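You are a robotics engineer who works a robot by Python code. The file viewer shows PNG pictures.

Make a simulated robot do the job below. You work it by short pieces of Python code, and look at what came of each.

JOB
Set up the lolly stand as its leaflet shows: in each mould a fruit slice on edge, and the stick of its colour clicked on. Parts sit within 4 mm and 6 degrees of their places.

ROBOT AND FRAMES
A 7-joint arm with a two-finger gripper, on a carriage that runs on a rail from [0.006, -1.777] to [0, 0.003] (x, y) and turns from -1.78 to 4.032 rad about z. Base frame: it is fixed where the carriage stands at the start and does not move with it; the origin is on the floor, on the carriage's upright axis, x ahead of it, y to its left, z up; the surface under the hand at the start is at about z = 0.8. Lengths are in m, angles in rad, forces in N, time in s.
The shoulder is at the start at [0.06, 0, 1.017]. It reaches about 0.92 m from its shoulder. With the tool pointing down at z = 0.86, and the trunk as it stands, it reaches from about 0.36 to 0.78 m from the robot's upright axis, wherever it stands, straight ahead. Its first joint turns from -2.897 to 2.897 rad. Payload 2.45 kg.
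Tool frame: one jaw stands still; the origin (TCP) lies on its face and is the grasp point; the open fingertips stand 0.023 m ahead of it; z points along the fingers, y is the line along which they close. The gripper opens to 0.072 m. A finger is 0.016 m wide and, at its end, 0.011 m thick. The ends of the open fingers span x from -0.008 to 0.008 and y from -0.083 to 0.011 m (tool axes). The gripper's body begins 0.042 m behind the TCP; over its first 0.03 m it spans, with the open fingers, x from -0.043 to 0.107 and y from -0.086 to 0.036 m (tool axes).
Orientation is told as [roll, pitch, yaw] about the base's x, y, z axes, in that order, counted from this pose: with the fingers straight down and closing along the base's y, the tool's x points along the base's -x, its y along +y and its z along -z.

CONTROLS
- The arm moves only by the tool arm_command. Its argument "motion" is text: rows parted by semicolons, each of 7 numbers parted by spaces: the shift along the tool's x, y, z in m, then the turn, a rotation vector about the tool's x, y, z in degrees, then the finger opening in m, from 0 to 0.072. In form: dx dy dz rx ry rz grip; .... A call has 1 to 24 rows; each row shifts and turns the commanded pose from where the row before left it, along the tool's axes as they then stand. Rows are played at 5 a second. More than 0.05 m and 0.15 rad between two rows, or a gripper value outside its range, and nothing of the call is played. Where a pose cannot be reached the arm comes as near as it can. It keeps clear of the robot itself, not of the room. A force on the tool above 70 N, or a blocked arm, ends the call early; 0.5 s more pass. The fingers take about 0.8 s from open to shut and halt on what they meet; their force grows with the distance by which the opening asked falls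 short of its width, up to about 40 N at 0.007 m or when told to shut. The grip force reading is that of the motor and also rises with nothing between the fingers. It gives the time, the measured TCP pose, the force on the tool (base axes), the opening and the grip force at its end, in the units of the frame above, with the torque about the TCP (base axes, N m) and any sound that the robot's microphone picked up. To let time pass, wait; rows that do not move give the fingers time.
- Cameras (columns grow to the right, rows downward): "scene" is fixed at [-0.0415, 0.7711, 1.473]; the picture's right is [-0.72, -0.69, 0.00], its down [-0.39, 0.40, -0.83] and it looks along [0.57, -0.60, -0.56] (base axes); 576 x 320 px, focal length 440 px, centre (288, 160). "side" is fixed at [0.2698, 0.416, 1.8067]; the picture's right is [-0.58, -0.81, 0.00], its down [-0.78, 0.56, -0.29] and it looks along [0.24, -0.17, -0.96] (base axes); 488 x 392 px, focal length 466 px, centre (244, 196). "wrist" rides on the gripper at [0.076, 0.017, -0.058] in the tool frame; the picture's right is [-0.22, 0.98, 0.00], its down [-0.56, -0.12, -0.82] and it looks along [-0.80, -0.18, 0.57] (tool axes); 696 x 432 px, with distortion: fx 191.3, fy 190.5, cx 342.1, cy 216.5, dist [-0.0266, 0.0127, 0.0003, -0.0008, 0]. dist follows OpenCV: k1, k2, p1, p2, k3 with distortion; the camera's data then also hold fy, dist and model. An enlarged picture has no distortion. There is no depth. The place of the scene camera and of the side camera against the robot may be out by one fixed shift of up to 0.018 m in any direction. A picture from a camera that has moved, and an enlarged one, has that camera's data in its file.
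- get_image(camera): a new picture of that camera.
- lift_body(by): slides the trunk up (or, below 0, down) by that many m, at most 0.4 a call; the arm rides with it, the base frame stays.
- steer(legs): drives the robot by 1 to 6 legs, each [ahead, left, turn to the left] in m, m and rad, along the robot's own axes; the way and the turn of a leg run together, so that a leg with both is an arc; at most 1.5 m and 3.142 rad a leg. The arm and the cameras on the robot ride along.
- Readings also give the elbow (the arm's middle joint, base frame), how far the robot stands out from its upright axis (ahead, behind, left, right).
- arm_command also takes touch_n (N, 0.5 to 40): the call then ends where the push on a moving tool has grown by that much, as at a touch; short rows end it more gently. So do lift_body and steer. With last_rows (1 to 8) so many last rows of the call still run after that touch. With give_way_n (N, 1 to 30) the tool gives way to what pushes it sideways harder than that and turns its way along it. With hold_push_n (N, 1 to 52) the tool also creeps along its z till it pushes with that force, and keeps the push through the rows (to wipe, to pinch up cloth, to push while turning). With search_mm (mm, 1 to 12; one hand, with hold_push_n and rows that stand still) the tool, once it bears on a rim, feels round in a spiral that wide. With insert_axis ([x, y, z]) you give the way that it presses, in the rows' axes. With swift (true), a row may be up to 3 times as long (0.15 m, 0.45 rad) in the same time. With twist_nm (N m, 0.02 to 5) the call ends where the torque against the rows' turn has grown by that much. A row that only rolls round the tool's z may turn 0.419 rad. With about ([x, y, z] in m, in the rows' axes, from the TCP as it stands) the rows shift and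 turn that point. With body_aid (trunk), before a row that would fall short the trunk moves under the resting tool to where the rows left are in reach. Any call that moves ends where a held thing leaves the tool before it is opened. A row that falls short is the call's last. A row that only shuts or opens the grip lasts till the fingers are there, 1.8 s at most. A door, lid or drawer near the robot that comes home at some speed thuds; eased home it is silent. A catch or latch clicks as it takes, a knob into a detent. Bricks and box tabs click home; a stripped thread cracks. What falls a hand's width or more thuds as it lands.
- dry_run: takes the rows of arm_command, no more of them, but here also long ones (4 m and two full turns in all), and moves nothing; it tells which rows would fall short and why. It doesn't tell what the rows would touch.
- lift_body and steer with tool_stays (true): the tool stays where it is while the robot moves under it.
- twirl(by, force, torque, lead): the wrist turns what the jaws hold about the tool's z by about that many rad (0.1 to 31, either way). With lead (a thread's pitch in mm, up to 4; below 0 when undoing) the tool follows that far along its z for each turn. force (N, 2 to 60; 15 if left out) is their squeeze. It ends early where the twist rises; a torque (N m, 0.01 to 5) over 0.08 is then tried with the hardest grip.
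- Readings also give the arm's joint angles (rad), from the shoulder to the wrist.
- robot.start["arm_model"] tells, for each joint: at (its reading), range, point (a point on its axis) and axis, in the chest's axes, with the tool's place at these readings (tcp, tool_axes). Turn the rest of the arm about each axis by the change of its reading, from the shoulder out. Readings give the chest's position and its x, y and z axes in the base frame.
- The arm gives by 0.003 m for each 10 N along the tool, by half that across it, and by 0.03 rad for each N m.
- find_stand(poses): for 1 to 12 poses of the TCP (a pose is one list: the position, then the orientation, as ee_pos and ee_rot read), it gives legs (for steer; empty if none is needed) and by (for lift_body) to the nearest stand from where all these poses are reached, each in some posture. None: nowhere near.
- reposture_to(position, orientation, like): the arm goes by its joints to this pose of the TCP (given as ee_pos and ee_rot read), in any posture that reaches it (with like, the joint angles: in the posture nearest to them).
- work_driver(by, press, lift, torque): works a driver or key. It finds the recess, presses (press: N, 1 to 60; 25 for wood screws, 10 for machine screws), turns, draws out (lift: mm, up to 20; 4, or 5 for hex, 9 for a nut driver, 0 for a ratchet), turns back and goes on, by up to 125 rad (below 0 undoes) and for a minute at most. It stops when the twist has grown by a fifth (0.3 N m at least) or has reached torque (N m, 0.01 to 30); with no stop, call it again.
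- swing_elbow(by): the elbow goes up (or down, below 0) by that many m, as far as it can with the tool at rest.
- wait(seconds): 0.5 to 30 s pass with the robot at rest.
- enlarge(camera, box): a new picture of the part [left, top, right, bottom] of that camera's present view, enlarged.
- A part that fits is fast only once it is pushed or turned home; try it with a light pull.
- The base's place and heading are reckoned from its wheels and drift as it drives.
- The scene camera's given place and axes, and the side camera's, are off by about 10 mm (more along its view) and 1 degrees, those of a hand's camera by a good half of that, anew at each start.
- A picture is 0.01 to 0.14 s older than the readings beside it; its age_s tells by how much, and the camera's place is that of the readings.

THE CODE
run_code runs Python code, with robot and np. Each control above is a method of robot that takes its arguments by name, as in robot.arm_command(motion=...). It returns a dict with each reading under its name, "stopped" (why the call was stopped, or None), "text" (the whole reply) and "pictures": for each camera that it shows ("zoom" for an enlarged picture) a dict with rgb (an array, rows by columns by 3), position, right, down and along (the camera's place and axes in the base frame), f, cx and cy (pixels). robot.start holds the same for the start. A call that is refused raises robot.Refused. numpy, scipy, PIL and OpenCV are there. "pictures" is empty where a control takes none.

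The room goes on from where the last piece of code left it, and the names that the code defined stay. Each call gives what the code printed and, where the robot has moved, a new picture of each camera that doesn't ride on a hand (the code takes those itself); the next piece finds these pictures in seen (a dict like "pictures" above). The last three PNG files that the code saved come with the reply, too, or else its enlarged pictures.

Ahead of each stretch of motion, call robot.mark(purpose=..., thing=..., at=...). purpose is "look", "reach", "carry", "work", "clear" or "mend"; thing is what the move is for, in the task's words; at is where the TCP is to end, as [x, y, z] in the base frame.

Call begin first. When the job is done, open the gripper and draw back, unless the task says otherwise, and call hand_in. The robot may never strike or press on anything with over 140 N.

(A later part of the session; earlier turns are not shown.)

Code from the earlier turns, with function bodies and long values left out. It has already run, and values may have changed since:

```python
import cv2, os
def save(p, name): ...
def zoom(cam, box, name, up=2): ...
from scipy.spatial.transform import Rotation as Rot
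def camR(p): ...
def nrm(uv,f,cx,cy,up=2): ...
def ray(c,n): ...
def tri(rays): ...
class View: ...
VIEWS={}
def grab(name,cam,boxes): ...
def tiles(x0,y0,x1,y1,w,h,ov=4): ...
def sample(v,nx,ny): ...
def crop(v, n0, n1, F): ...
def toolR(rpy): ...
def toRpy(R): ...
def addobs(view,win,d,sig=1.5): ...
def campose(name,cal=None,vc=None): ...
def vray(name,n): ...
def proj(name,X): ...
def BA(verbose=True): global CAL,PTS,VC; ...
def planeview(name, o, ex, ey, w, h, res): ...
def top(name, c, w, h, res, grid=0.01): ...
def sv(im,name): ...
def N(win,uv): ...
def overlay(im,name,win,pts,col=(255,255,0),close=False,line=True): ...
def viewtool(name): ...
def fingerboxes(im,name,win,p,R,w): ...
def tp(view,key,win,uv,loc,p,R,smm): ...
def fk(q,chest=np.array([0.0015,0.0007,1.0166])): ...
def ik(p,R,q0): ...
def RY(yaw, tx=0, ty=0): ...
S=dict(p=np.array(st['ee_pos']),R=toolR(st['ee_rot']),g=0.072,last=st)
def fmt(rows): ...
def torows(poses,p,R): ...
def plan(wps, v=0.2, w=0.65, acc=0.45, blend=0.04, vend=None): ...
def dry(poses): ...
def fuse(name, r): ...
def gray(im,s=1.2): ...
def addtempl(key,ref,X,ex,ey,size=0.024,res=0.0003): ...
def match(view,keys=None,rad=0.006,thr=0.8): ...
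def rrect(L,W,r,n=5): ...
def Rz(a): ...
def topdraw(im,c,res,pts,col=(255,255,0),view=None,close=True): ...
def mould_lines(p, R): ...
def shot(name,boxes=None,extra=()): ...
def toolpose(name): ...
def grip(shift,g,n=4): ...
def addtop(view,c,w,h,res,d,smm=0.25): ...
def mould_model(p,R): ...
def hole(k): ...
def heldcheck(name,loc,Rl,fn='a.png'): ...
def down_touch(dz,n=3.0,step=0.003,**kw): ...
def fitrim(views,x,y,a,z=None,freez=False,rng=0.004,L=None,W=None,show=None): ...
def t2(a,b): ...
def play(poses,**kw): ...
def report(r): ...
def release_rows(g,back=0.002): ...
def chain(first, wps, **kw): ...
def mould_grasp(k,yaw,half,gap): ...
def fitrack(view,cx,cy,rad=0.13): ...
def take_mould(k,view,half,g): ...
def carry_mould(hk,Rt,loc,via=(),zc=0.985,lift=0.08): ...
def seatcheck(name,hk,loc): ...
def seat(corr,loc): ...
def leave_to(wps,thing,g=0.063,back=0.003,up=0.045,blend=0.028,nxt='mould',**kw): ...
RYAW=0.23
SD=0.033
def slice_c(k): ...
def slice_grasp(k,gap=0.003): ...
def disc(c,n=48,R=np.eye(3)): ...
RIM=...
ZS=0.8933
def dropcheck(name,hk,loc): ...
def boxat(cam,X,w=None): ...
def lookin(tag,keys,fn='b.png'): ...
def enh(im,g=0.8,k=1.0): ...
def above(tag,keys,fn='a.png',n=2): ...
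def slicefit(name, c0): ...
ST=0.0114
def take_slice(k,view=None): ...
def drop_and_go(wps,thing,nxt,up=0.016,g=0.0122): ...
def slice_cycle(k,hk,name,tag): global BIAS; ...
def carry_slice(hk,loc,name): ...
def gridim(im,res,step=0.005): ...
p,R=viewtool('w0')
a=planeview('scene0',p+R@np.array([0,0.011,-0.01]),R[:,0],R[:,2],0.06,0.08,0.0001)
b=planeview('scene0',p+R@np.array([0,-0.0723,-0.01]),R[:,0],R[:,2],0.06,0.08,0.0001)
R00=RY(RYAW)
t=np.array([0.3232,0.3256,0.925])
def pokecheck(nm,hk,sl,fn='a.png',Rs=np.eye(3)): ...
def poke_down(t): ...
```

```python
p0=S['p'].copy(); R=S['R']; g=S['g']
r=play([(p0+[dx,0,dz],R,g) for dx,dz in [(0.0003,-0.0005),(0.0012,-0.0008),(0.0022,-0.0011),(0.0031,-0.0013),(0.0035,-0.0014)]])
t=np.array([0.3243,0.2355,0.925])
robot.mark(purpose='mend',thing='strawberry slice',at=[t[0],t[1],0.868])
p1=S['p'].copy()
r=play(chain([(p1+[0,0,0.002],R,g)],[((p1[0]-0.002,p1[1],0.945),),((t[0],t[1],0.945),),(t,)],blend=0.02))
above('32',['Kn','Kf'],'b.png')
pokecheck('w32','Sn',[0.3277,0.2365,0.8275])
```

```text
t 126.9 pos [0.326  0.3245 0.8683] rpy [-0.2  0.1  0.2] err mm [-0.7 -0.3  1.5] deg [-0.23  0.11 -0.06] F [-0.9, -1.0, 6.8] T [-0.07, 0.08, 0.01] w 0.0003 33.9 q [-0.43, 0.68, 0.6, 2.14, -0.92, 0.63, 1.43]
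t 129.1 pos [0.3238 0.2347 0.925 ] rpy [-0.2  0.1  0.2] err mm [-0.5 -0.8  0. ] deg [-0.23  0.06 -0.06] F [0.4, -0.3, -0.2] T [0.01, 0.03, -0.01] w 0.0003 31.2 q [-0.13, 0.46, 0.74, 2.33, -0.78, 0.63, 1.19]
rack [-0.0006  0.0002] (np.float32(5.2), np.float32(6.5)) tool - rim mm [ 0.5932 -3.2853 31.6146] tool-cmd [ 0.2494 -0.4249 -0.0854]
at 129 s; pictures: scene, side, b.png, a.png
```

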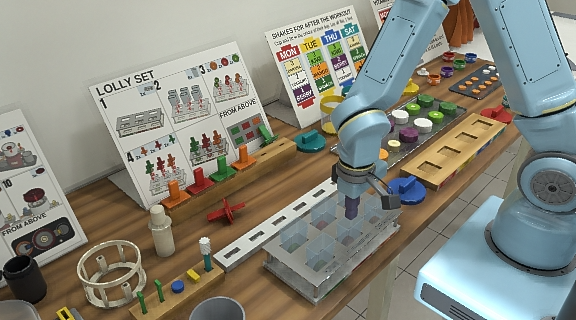

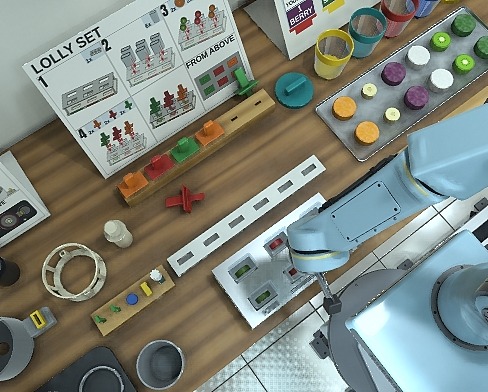

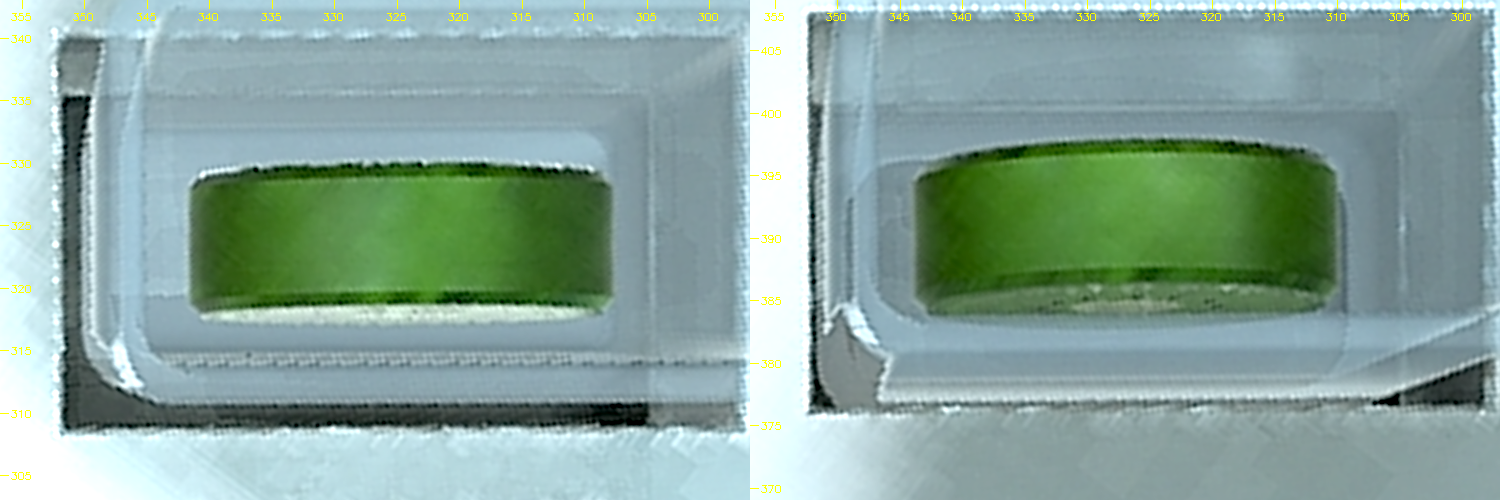

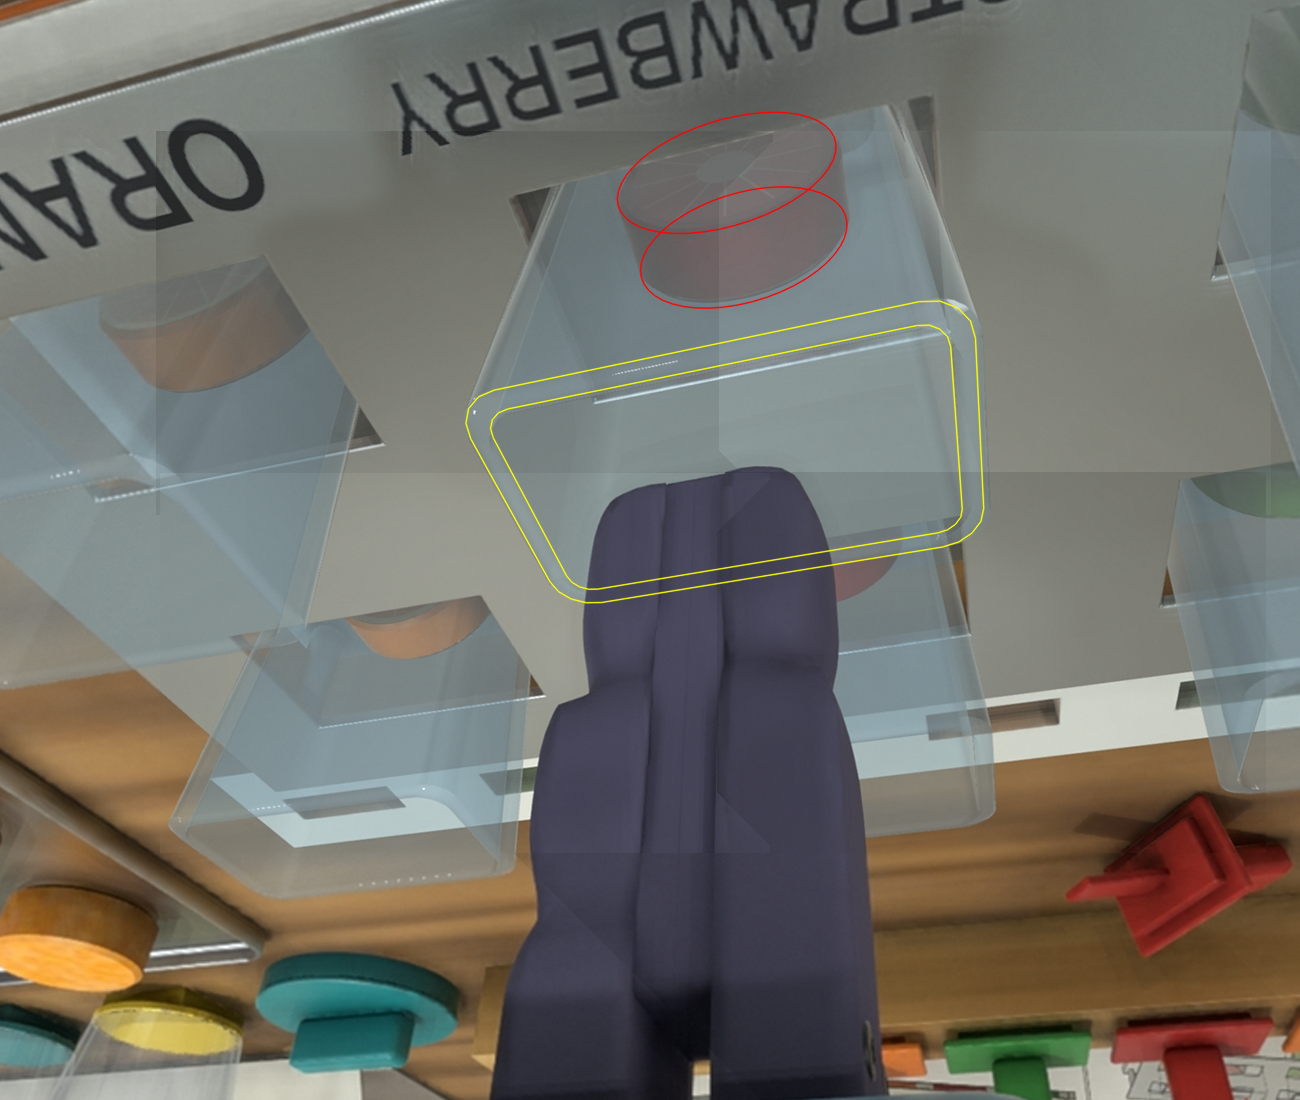

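```python
t=S['p']+[0.0010,0,0]
r=play(plan([((t[0],t[1],0.8715),)],v=0.08))
if abs(r['contact_force'][2])<2: r=down_touch(0.0064,1.8,0.0008)
if r['stopped'] and S['p'][2]<0.870:
    p0=S['p'].copy(); R=S['R']; g=S['g']
    r=play([(p0+np.array(d)/1000,R,g) for d in [(0,0,-1.0),(-0.6,1.0,-1.3),(-1.3,2.0,-1.3),(-2.0,3.0,-1.3),(-2.6,3.8,-1.3)]])
    p1=S['p'].copy()
    r=play(chain([(p1+[0,0,0.0025],R,g)],[((p1[0]+0.001,p1[1],0.932),)],blend=0.02))
pokecheck('w33','Sn',[0.3277,0.2365,0.8275])
```

```text
t 130.6 pos [0.3262 0.2359 0.8716] rpy [-0.2  0.1  0.1] err mm [0.9 0.4 0.1] deg [-0.23  0.06 -0.17] F [-0.1, -0.2, 0.1] T [-0.02, -0.03, -0.03] w 0.0003 31.6 q [-0.28, 0.57, 0.55, 2.36, -0.92, 0.47, 1.4]
t 132.4 pos [0.3273 0.2355 0.8679] rpy [-0.2  0.1  0.2] err mm [2. 0. 0.] deg [-0.23  0.06 -0.06] F [0.3, -0.6, -0.6] T [0.03, -0.02, 0.0] w 0.0003 31.8 q [-0.3, 0.57, 0.53, 2.36, -0.93, 0.45, 1.41]
    stopped in row 7: the force on the tool changed by as much as was asked; the commanded pose now lies on the row's line, as far along as the tool got
t 133.8 pos [0.3229 0.24   0.8685] rpy [-0.3 -0.1  0.2] err mm [0.2 0.7 1.9] deg [-0.34 -0.06 -0.  ] F [0.8, -0.3, 6.1] T [-0.03, -0.06, -0.02] w 0.0003 31.3 q [-0.31, 0.57, 0.53, 2.36, -0.93, 0.45, 1.42]
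t 135.3 pos [0.323  0.2399 0.9322] rpy [-0.2  0.   0.2] err mm [-0.7  0.6  0.2] deg [-0.17 -0.   -0.06] F [-0.4, 0.5, -0.3] T [0.01, -0.01, 0.02] w 0.0003 30.5 q [-0.14, 0.44, 0.73, 2.32, -0.74, 0.65, 1.15]
rack [-0.0002  0.0005] (np.float32(4.1), np.float32(6.8)) tool - rim mm [-0.1308  1.2696 38.9102] tool-cmd [0.1254 0.33   0.2102]
at 135 s; pictures: scene, side, a.png
```

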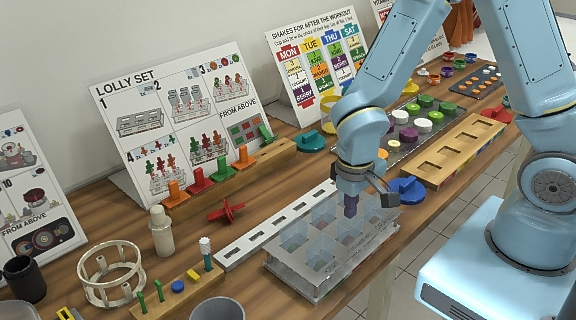

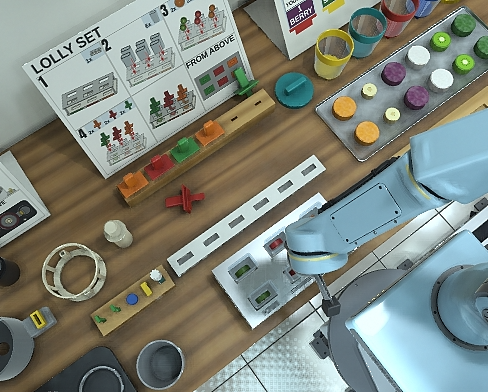

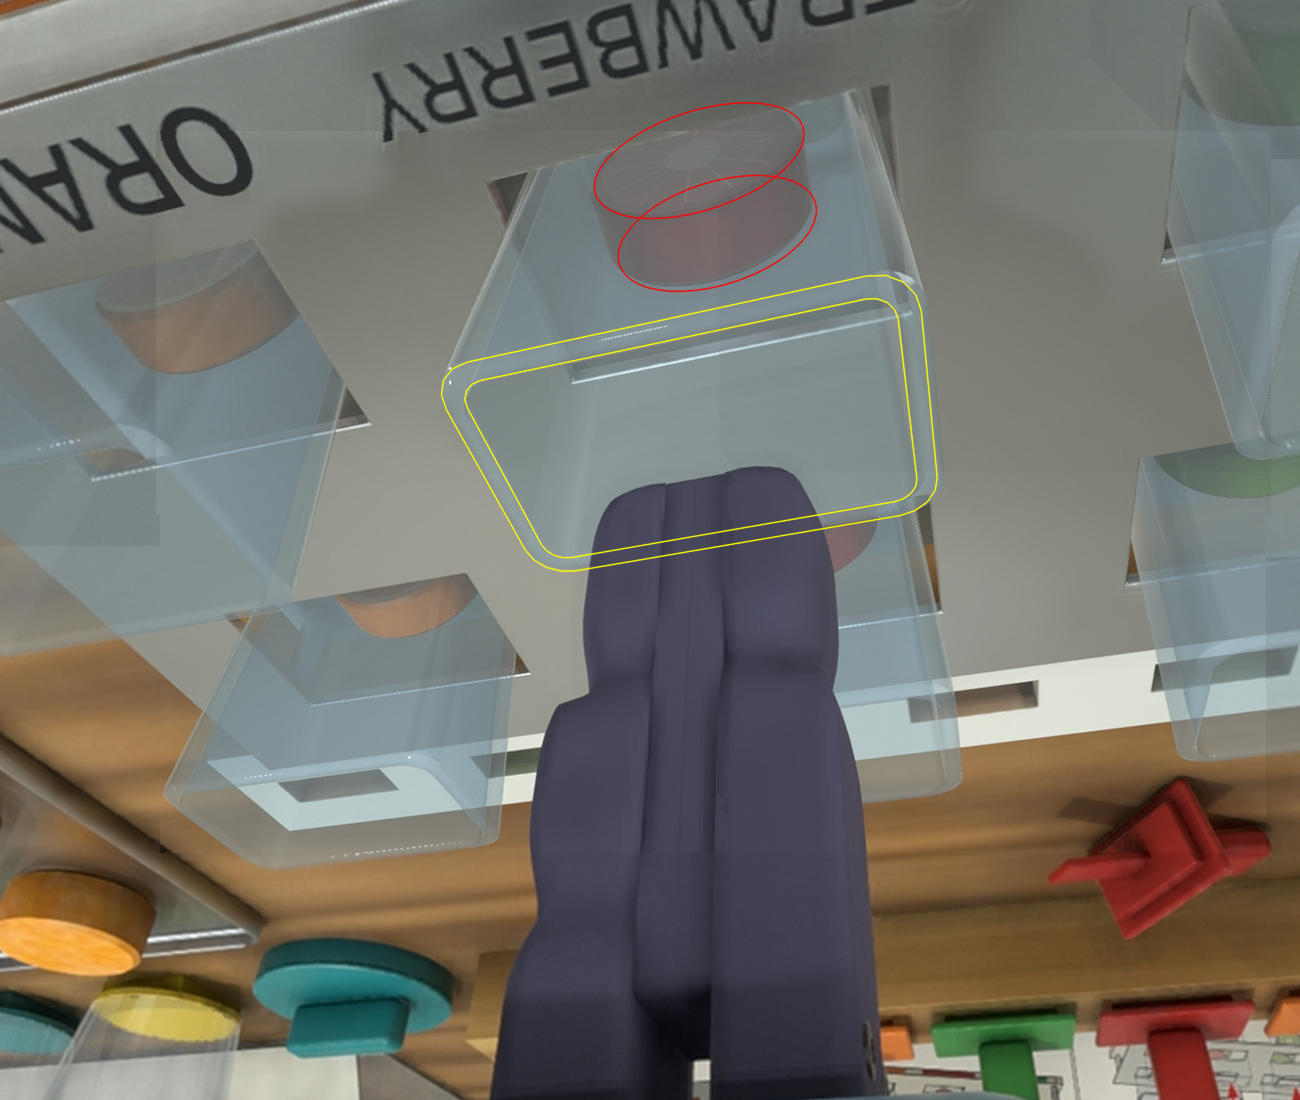

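```python
ims=[]
for nm in ['w32','w33']:
    d,q=fitrack(nm,*hole('Sn')); c=np.array([0.3277-ST/2+d[0],0.2365+d[1],0.8275])
    a=planeview(nm,c,[0,-1,0],[0,0,-1],0.05,0.05,0.00007); a=a.astype(float); m=cv2.GaussianBlur(a,(0,0),40); a=np.clip((a-m)*5+128,0,255).astype(np.uint8)
    H=a.shape[0]; cv2.circle(a,(H//2,H//2),int(SD/2/0.00007),(255,255,0),1); cv2.drawMarker(a,(H//2,H//2),(255,255,0))
    ims.append(a)
sv(np.hstack(ims),'a.png')
grab('sc33','scene',[boxat('scene',[0.324,0.238,0.85])])
ims=[]
for nm in ['sc27','sc33']:
    a=planeview(nm,[0.3277-ST/2,0.2365,0.8375],[0,-1,0],[0,0,-1],0.06,0.06,0.0001); ims.append(enh(a))
sv(np.hstack(ims),'b.png')
```

```text
at 135 s; pictures: a.png, b.png
```

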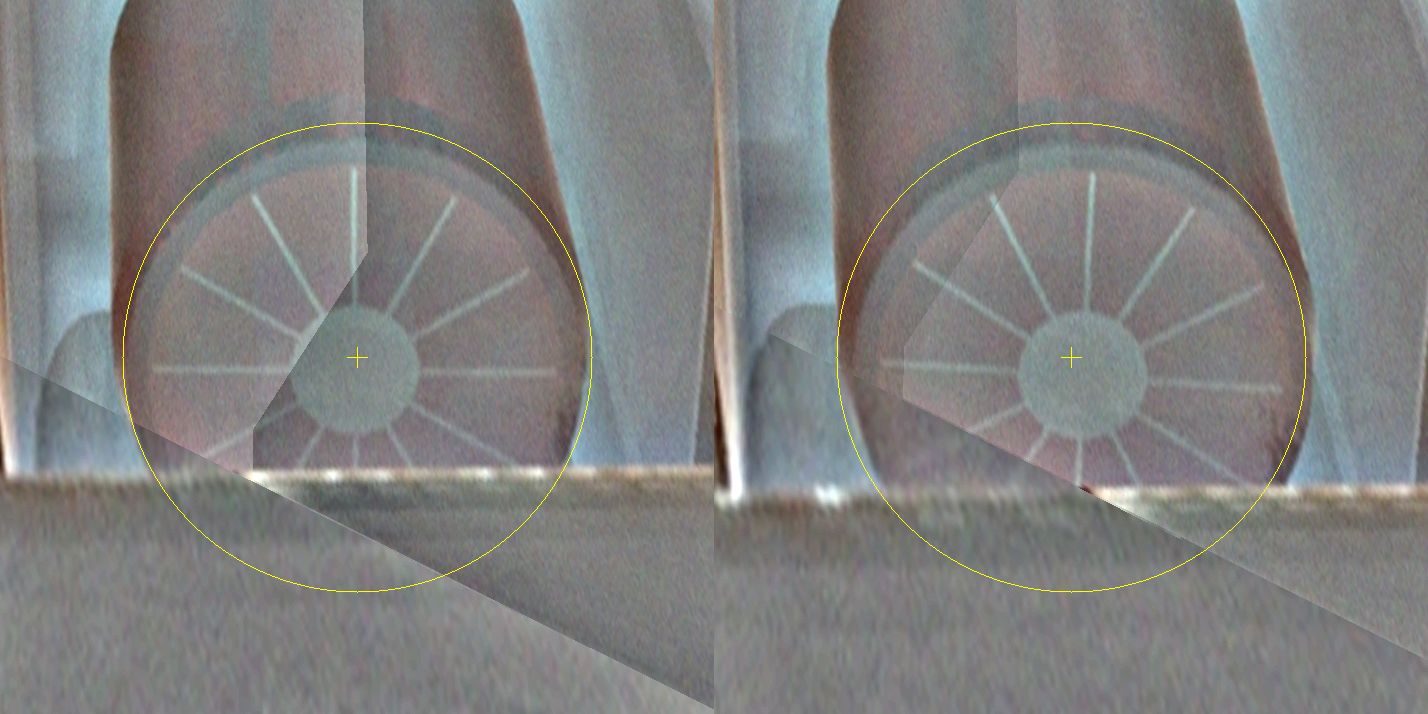

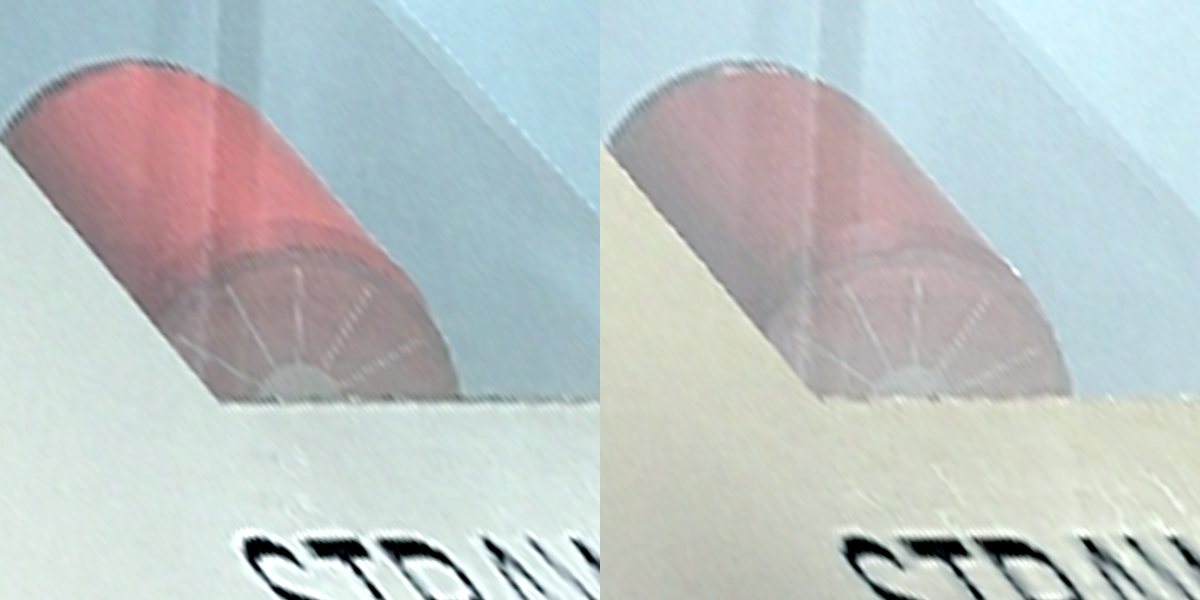

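```python
R=S['R']; g=S['g']
t=np.array([0.3255,0.2340,0.8705])
robot.mark(purpose='mend',thing='strawberry slice',at=[0.3255,0.2397,0.868])
r=play(plan([((t[0],t[1],0.905),),(t,)],v=0.09,blend=0.01))
if abs(r['contact_force'][2])<2: r=down_touch(0.0048,1.8,0.0008)
if r['stopped'] and S['p'][2]<0.870:
    p0=S['p'].copy()
    r=play([(p0+np.array(d)/1000,R,g) for d in [(0,0,-0.8),(0,1.2,-1.0),(0,2.8,-1.0),(0,4.4,-1.0),(0,5.6,-1.0),(0,5.6,-1.0)]])
    pokecheck('w34','Sn',[0.3277,0.2384,0.8270],'b.png')
    p1=S['p'].copy()
    r=play(chain([(p1+[0,0,dz],R,g) for dz in (0.0006,0.0012,0.0018,0.0026,0.004)],[((p1[0]-0.001,p1[1],0.932),)],blend=0.02))
def face(nm,hk,xs,ys,fn='a.png',ret=False):
    d,q=fitrack(nm,*hole(hk)); c=np.array([xs-ST/2+d[0],ys+d[1],0.8265])
    a=planeview(nm,c,[0,-1,0],[0,0,-1],0.05,0.05,0.00007); a=a.astype(float); m=cv2.GaussianBlur(a,(0,0),40); a=np.clip((a-m)*5+128,0,255).astype(np.uint8)
    H=a.shape[0]; cv2.circle(a,(H//2,H//2),int(SD/2/0.00007),(255,255,0),1); cv2.drawMarker(a,(H//2,H//2),(255,255,0))
    if ret: return a
    sv(a,fn)
shot('w35',tiles(116,0,580,290,232,144,10),extra=tiles(230,70,440,200,116,72,8))
face('w35','Sn',0.3277,0.2384)
```

```text
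t 136.7 pos [0.325  0.2335 0.8705] rpy [-0.2  0.   0.2] err mm [-0.5 -0.5  0. ] deg [-0.17 -0.   -0.06] F [-0.1, -0.9, -0.2] T [0.0, 0.03, 0.01] w 0.0003 31.6 q [-0.28, 0.57, 0.54, 2.36, -0.92, 0.46, 1.4]
t 138.4 pos [0.3256 0.2347 0.8676] rpy [-0.2  0.   0.2] err mm [0.1 0.7 0. ] deg [-0.17 -0.   -0.06] F [-1.1, 0.7, 0.9] T [0.02, 0.01, -0.02] w 0.0003 31.7 q [-0.29, 0.57, 0.53, 2.36, -0.93, 0.45, 1.41]
    stopped in row 6: the force on the tool changed by as much as was asked; the commanded pose now lies on the row's line, as far along as the tool got
t 139.7 pos [0.327  0.2388 0.868 ] rpy [-0.2  0.   0.2] err mm [ 1.5 -0.8  1.4] deg [-0.17 -0.   -0.06] F [0.1, 0.3, 3.7] T [0.03, -0.01, 0.03] w 0.0003 33.9 q [-0.3, 0.58, 0.53, 2.35, -0.92, 0.46, 1.41]
rack [ 0.0003 -0.0006] (np.float32(4.7), np.float32(5.5)) tool - rim mm [  1.8849   1.2604 -25.0659] tool-cmd [0.3411 0.0208 1.6341]
t 142.1 pos [0.3247 0.2385 0.9326] rpy [-0.2  0.   0.2] err mm [ 0.2 -1.1  0.6] deg [-0.17 -0.   -0.06] F [-0.2, 0.5, 0.0] T [-0.03, 0.02, -0.02] w 0.0003 31.5 q [-0.13, 0.44, 0.74, 2.32, -0.74, 0.66, 1.14]
at 142 s; pictures: scene, side, b.png, a.png
```

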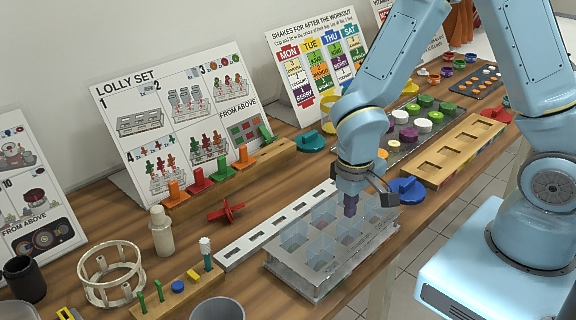

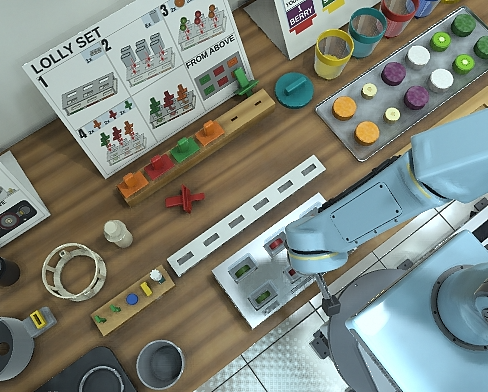

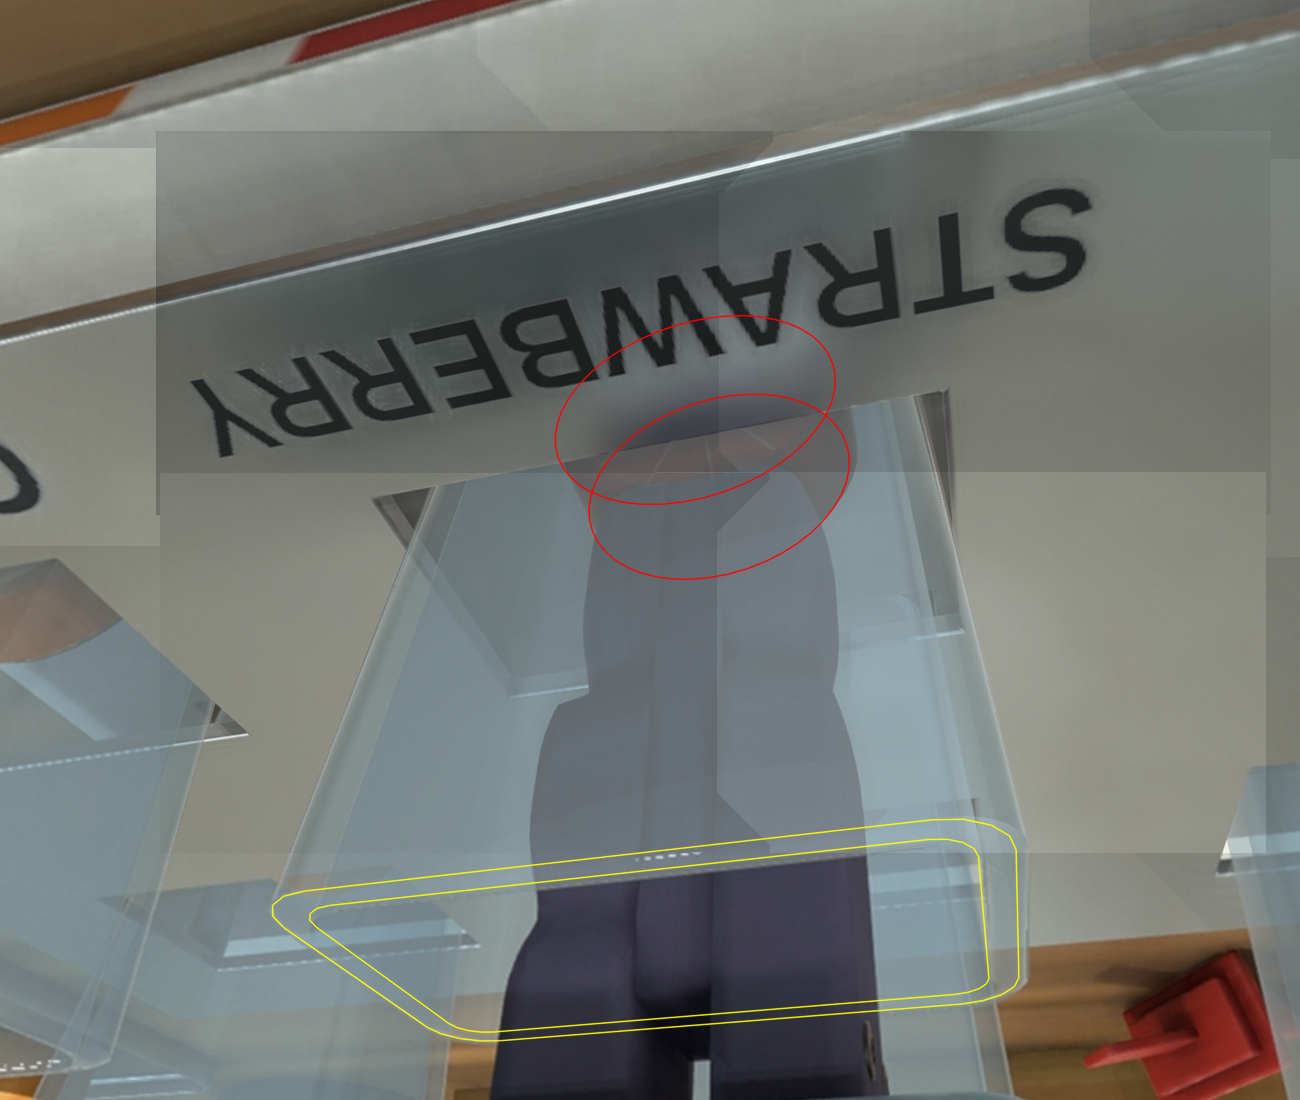

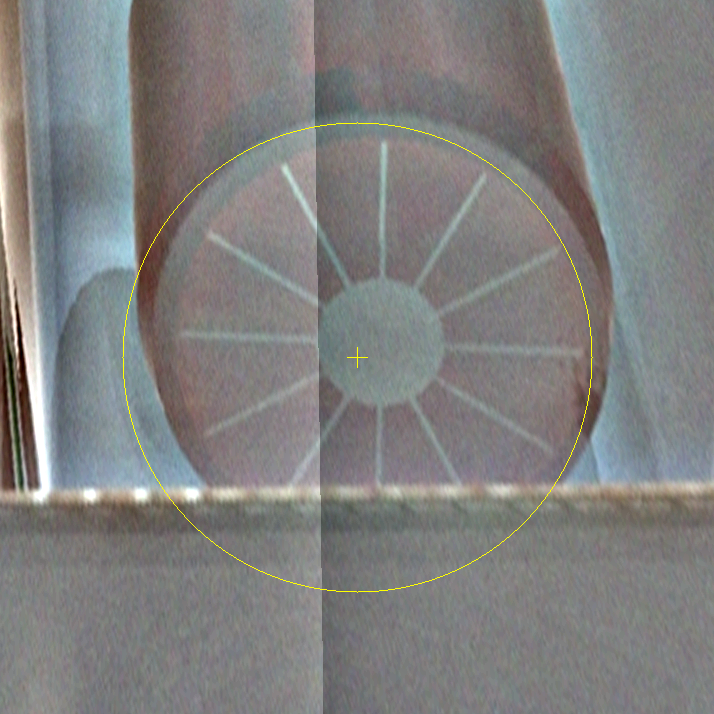

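```python
report(robot.wait(seconds=1.0))
shot('w36',tiles(116,0,580,290,232,144,10),extra=tiles(230,70,440,200,116,72,8))
a=face('w36','Sn',0.3277,0.2384,ret=True); b=face('w36','On',0.3241,0.1512,ret=True); c=face('w36','Kn',0.3236,0.3261,ret=True)
sv(np.hstack([a,b]),'a.png'); sv(c,'c.png')
d,q=fitrack('w36',*hole('Sn')); print(d,q)
o,im=fitrim(['w36'],*RIM['Sn'][:3],z=ZS,freez=True,rng=0.0007); print(np.round(o,4),RIM['Sn']); 
c=np.array([0.324,0.2384,0.8107]); a=top('w36',c,0.06,0.04,0.00006,0.005).astype(float); m=cv2.GaussianBlur(a,(0,0),40); sv(np.clip((a-m)*4+128,0,255).astype(np.uint8),'b.png')
```

```text
t 143.1 pos [0.3249 0.2386 0.9325] rpy [-0.2  0.   0.2] err mm [ 0.4 -1.   0.5] deg [-0.17 -0.   -0.06] F [0.0, 0.0, -0.1] T [-0.02, 0.01, -0.02] w 0.0003 31.0 q [-0.13, 0.44, 0.74, 2.32, -0.74, 0.66, 1.14]
    mean force: [-0.11, -0.14, -0.11]
[0.0003 0.0002] (np.float32(4.8), np.float32(6.2))
[0.3242 0.2395 0.689  0.8943] (np.float64(0.32395621453539053), np.float64(0.23836039027397016), np.float64(0.4295213459711602), np.float64(0.8932169635945241))
at 143 s; pictures: scene, side, a.png, c.png, b.png
```

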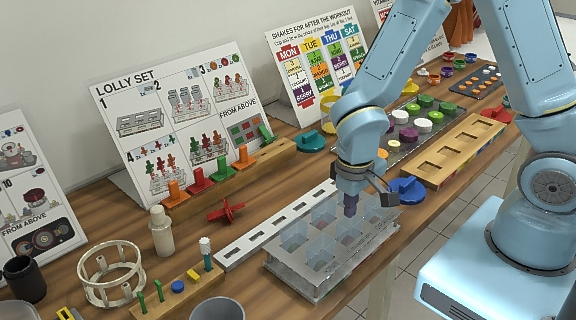

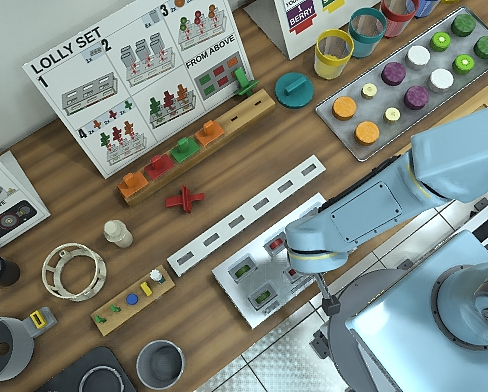

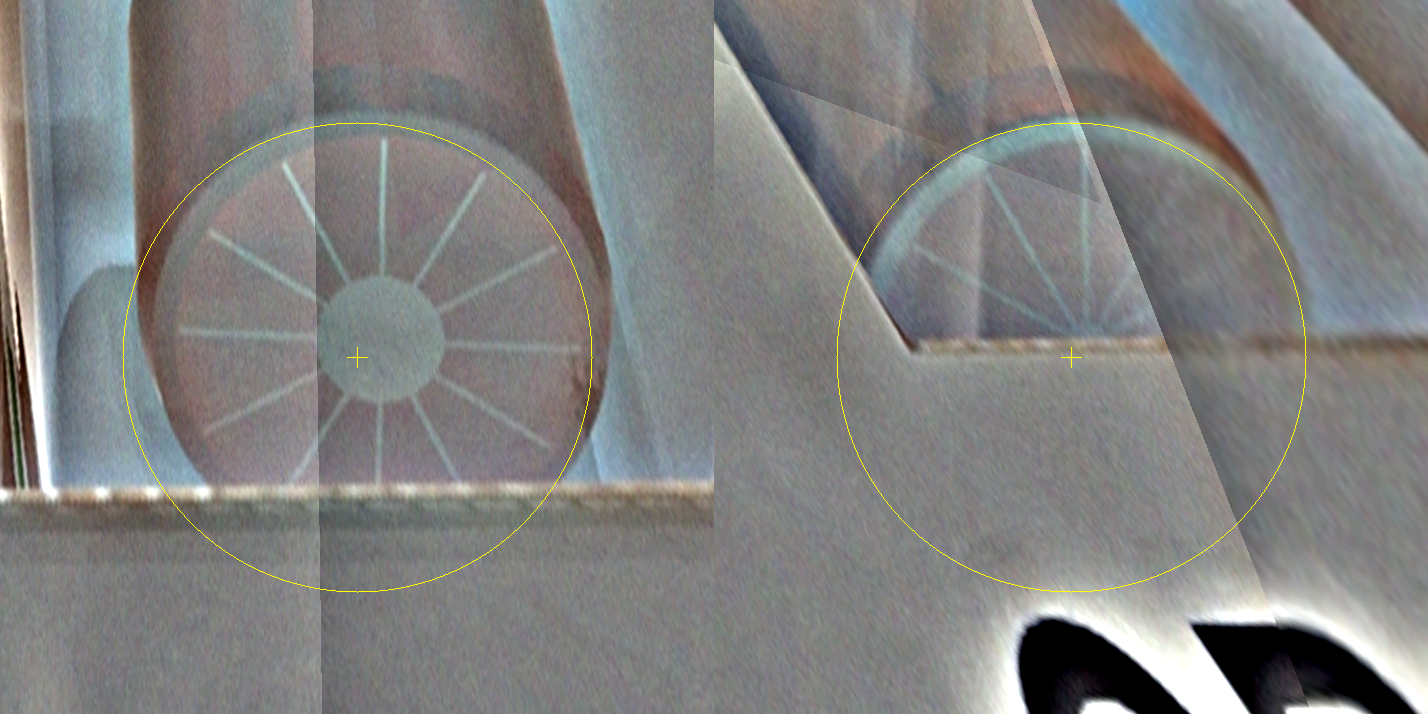

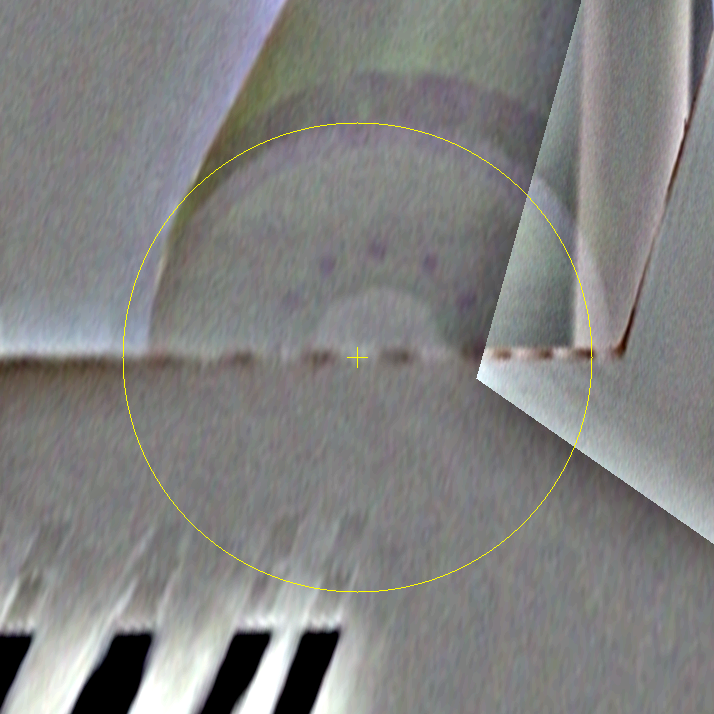

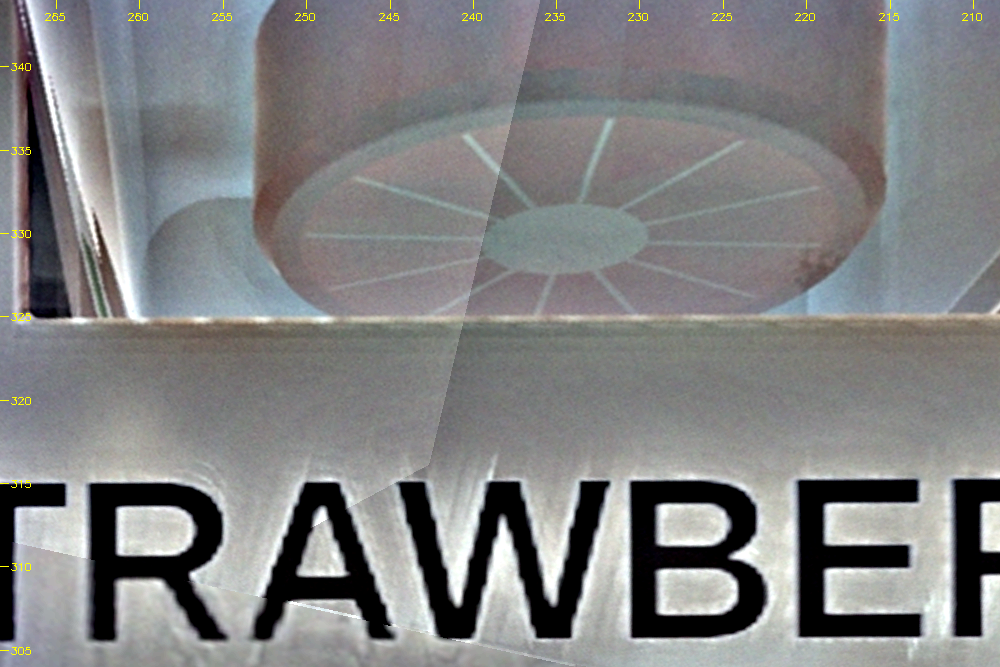

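```python
t=np.array([0.3253,0.2392,0.8702])
robot.mark(purpose='mend',thing='strawberry slice',at=[0.3240,0.2336,0.868])
r=play(plan([((t[0],t[1],0.905),),(t,)],v=0.09,blend=0.01))
if abs(r['contact_force'][2])<2: r=down_touch(0.0048,1.8,0.0008)
if r['stopped'] and S['p'][2]<0.870:
    p0=S['p'].copy()
    r=play([(p0+np.array(d)/1000,R,g) for d in [(0,0,-0.9),(0,-1.3,-1.2),(-0.1,-2.7,-1.2),(-0.6,-3.8,-1.2),(-1.1,-4.8,-1.2),(-1.6,-5.8,-1.2),(-1.6,-5.8,-1.2)]])
    pokecheck('w37','Sn',[0.3277,0.2350,0.8270],'b.png')
    p1=S['p'].copy()
    r=play(chain([(p1+[0,0,dz],R,g) for dz in (0.0008,0.0016,0.0026,0.004)],[((p1[0],p1[1]+0.003,0.932),)],blend=0.02))
shot('w38',tiles(116,0,580,290,232,144,10),extra=tiles(230,70,440,200,116,72,8))
face('w38','Sn',0.3277,0.2384)
d,q=fitrack('w38',*hole('Sn')); print(d,q)
o,im=fitrim(['w38'],*RIM['Sn'][:3],z=ZS+0.0005,freez=True,rng=0.0014); print(np.round(o,4),RIM['Sn']); sv(im,'c.png')
```

```text
t 144.5 pos [0.3254 0.2391 0.8701] rpy [-0.2  0.   0.3] err mm [ 0.1 -0.1 -0.1] deg [-0.17 -0.    0.06] F [-0.1, -0.6, -0.7] T [0.0, 0.0, 0.0] w 0.0003 31.3 q [-0.3, 0.57, 0.54, 2.35, -0.92, 0.47, 1.4]
t 146.1 pos [0.3262 0.2392 0.8681] rpy [-0.2  0.   0.2] err mm [0.9 0.  0. ] deg [-0.17 -0.   -0.06] F [-0.1, 0.0, 0.6] T [-0.01, 0.03, -0.03] w 0.0003 33.7 q [-0.3, 0.58, 0.53, 2.35, -0.92, 0.46, 1.41]
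    stopped in row 6: the force on the tool changed by as much as was asked; the commanded pose now lies on the row's line, as far along as the tool got
t 147.6 pos [0.3248 0.2334 0.8681] rpy [-0.1 -0.1  0.3] err mm [1.1 0.  1.2] deg [-0.11 -0.12  0.06] F [1.1, 1.4, 5.6] T [0.04, -0.03, 0.0] w 0.0003 33.5 q [-0.3, 0.57, 0.52, 2.37, -0.93, 0.44, 1.42]
rack [0.0003 0.0002] (np.float32(4.6), np.float32(5.3)) tool - rim mm [  0.0569  -4.0753 -24.904 ] tool-cmd [0.3131 0.8851 1.496 ]
t 149.7 pos [0.324  0.2369 0.9317] rpy [-0.2  0.   0.2] err mm [ 0.3  0.5 -0.3] deg [-0.17 -0.   -0.06] F [-0.3, -0.4, 0.6] T [-0.03, 0.0, -0.01] w 0.0003 31.4 q [-0.13, 0.44, 0.73, 2.33, -0.74, 0.65, 1.14]
[ 0.0001 -0.0001] (np.float32(4.2), np.float32(6.5))
[0.3259 0.2376 0.1371 0.8938] (np.float64(0.32395621453539053), np.float64(0.23836039027397016), np.float64(0.4295213459711602), np.float64(0.8932169635945241))
at 150 s; pictures: scene, side, b.png, a.png, c.png
```

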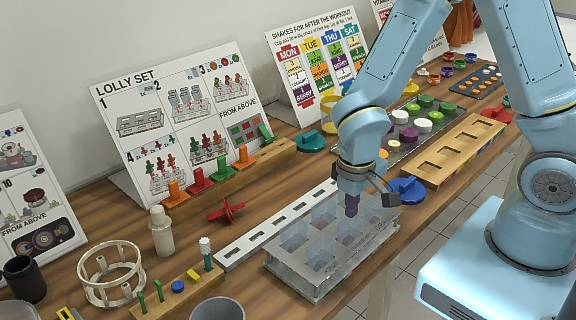

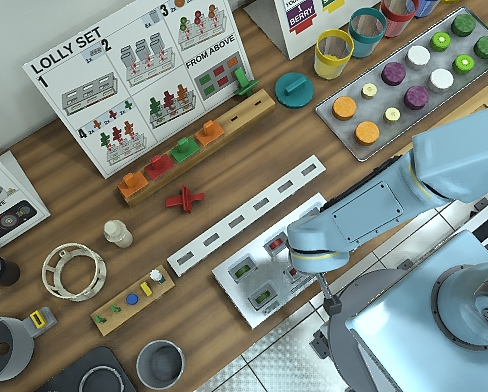

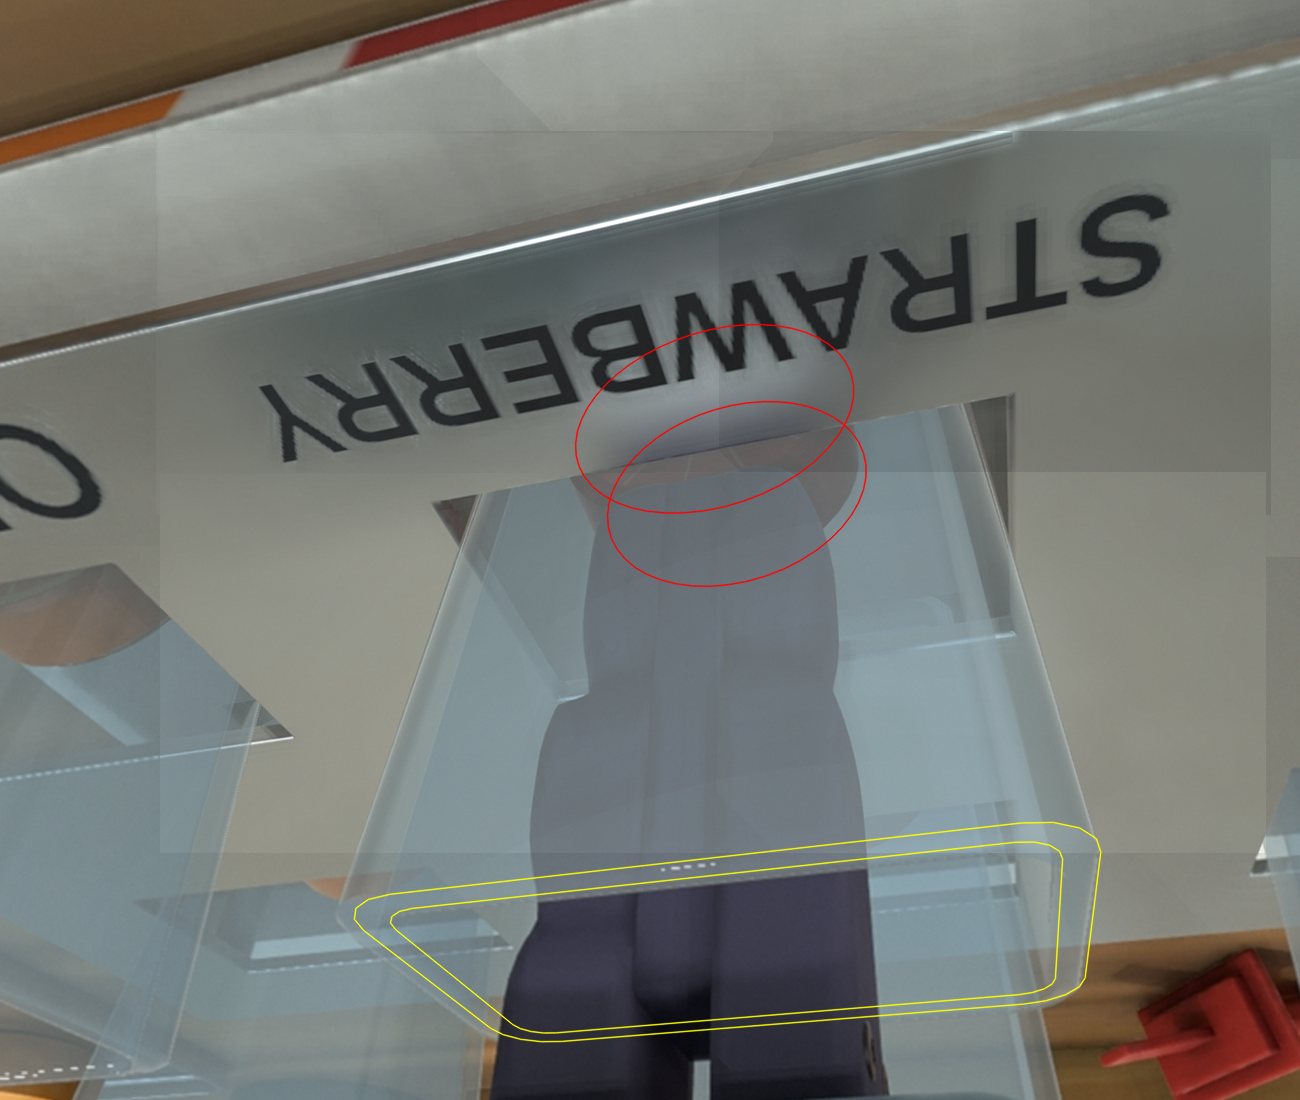

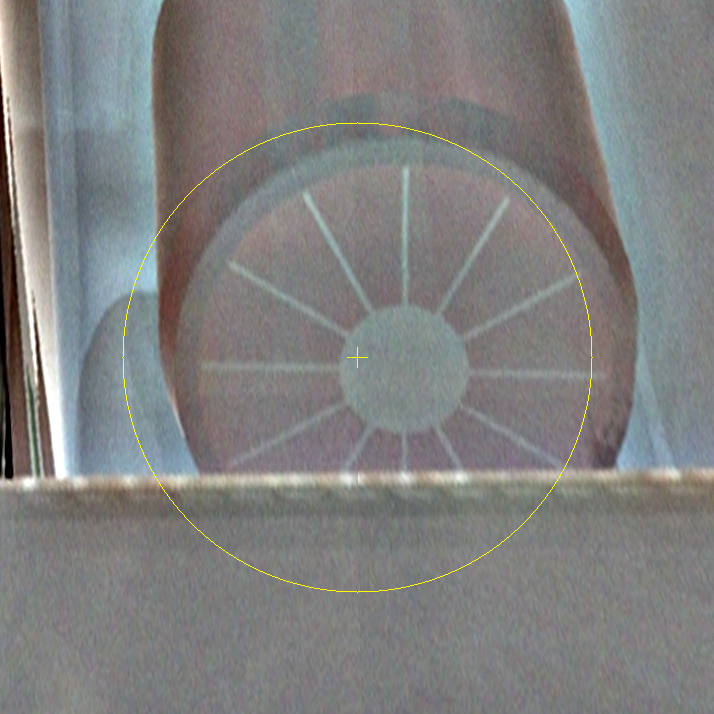

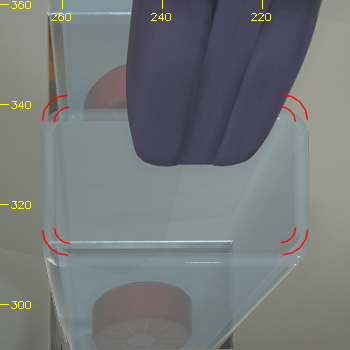

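```python
def face2(nm,hk,xs,ys):
    d,q=fitrack(nm,*hole(hk)); c=np.array([xs-ST/2+d[0],ys+d[1],0.8375])
    a=planeview(nm,c,[0,-1,0],[0,0,-1],0.045,0.03,0.00006).astype(float); m=cv2.GaussianBlur(a,(0,0),30); a=np.clip((a-m)*7+128,0,255).astype(np.uint8)
    cv2.line(a,(375,0),(375,500),(255,255,0),1); return a
sv(np.vstack([np.hstack([face2('w34','Sn',0.3277,0.2384),face2('w37','Sn',0.3267,0.2351)]),np.hstack([face2('w36','Sn',0.3277,0.2367),face2('w38','Sn',0.3267,0.2351)])]),'a.png')
```

```text
at 150 s; pictures: a.png
```

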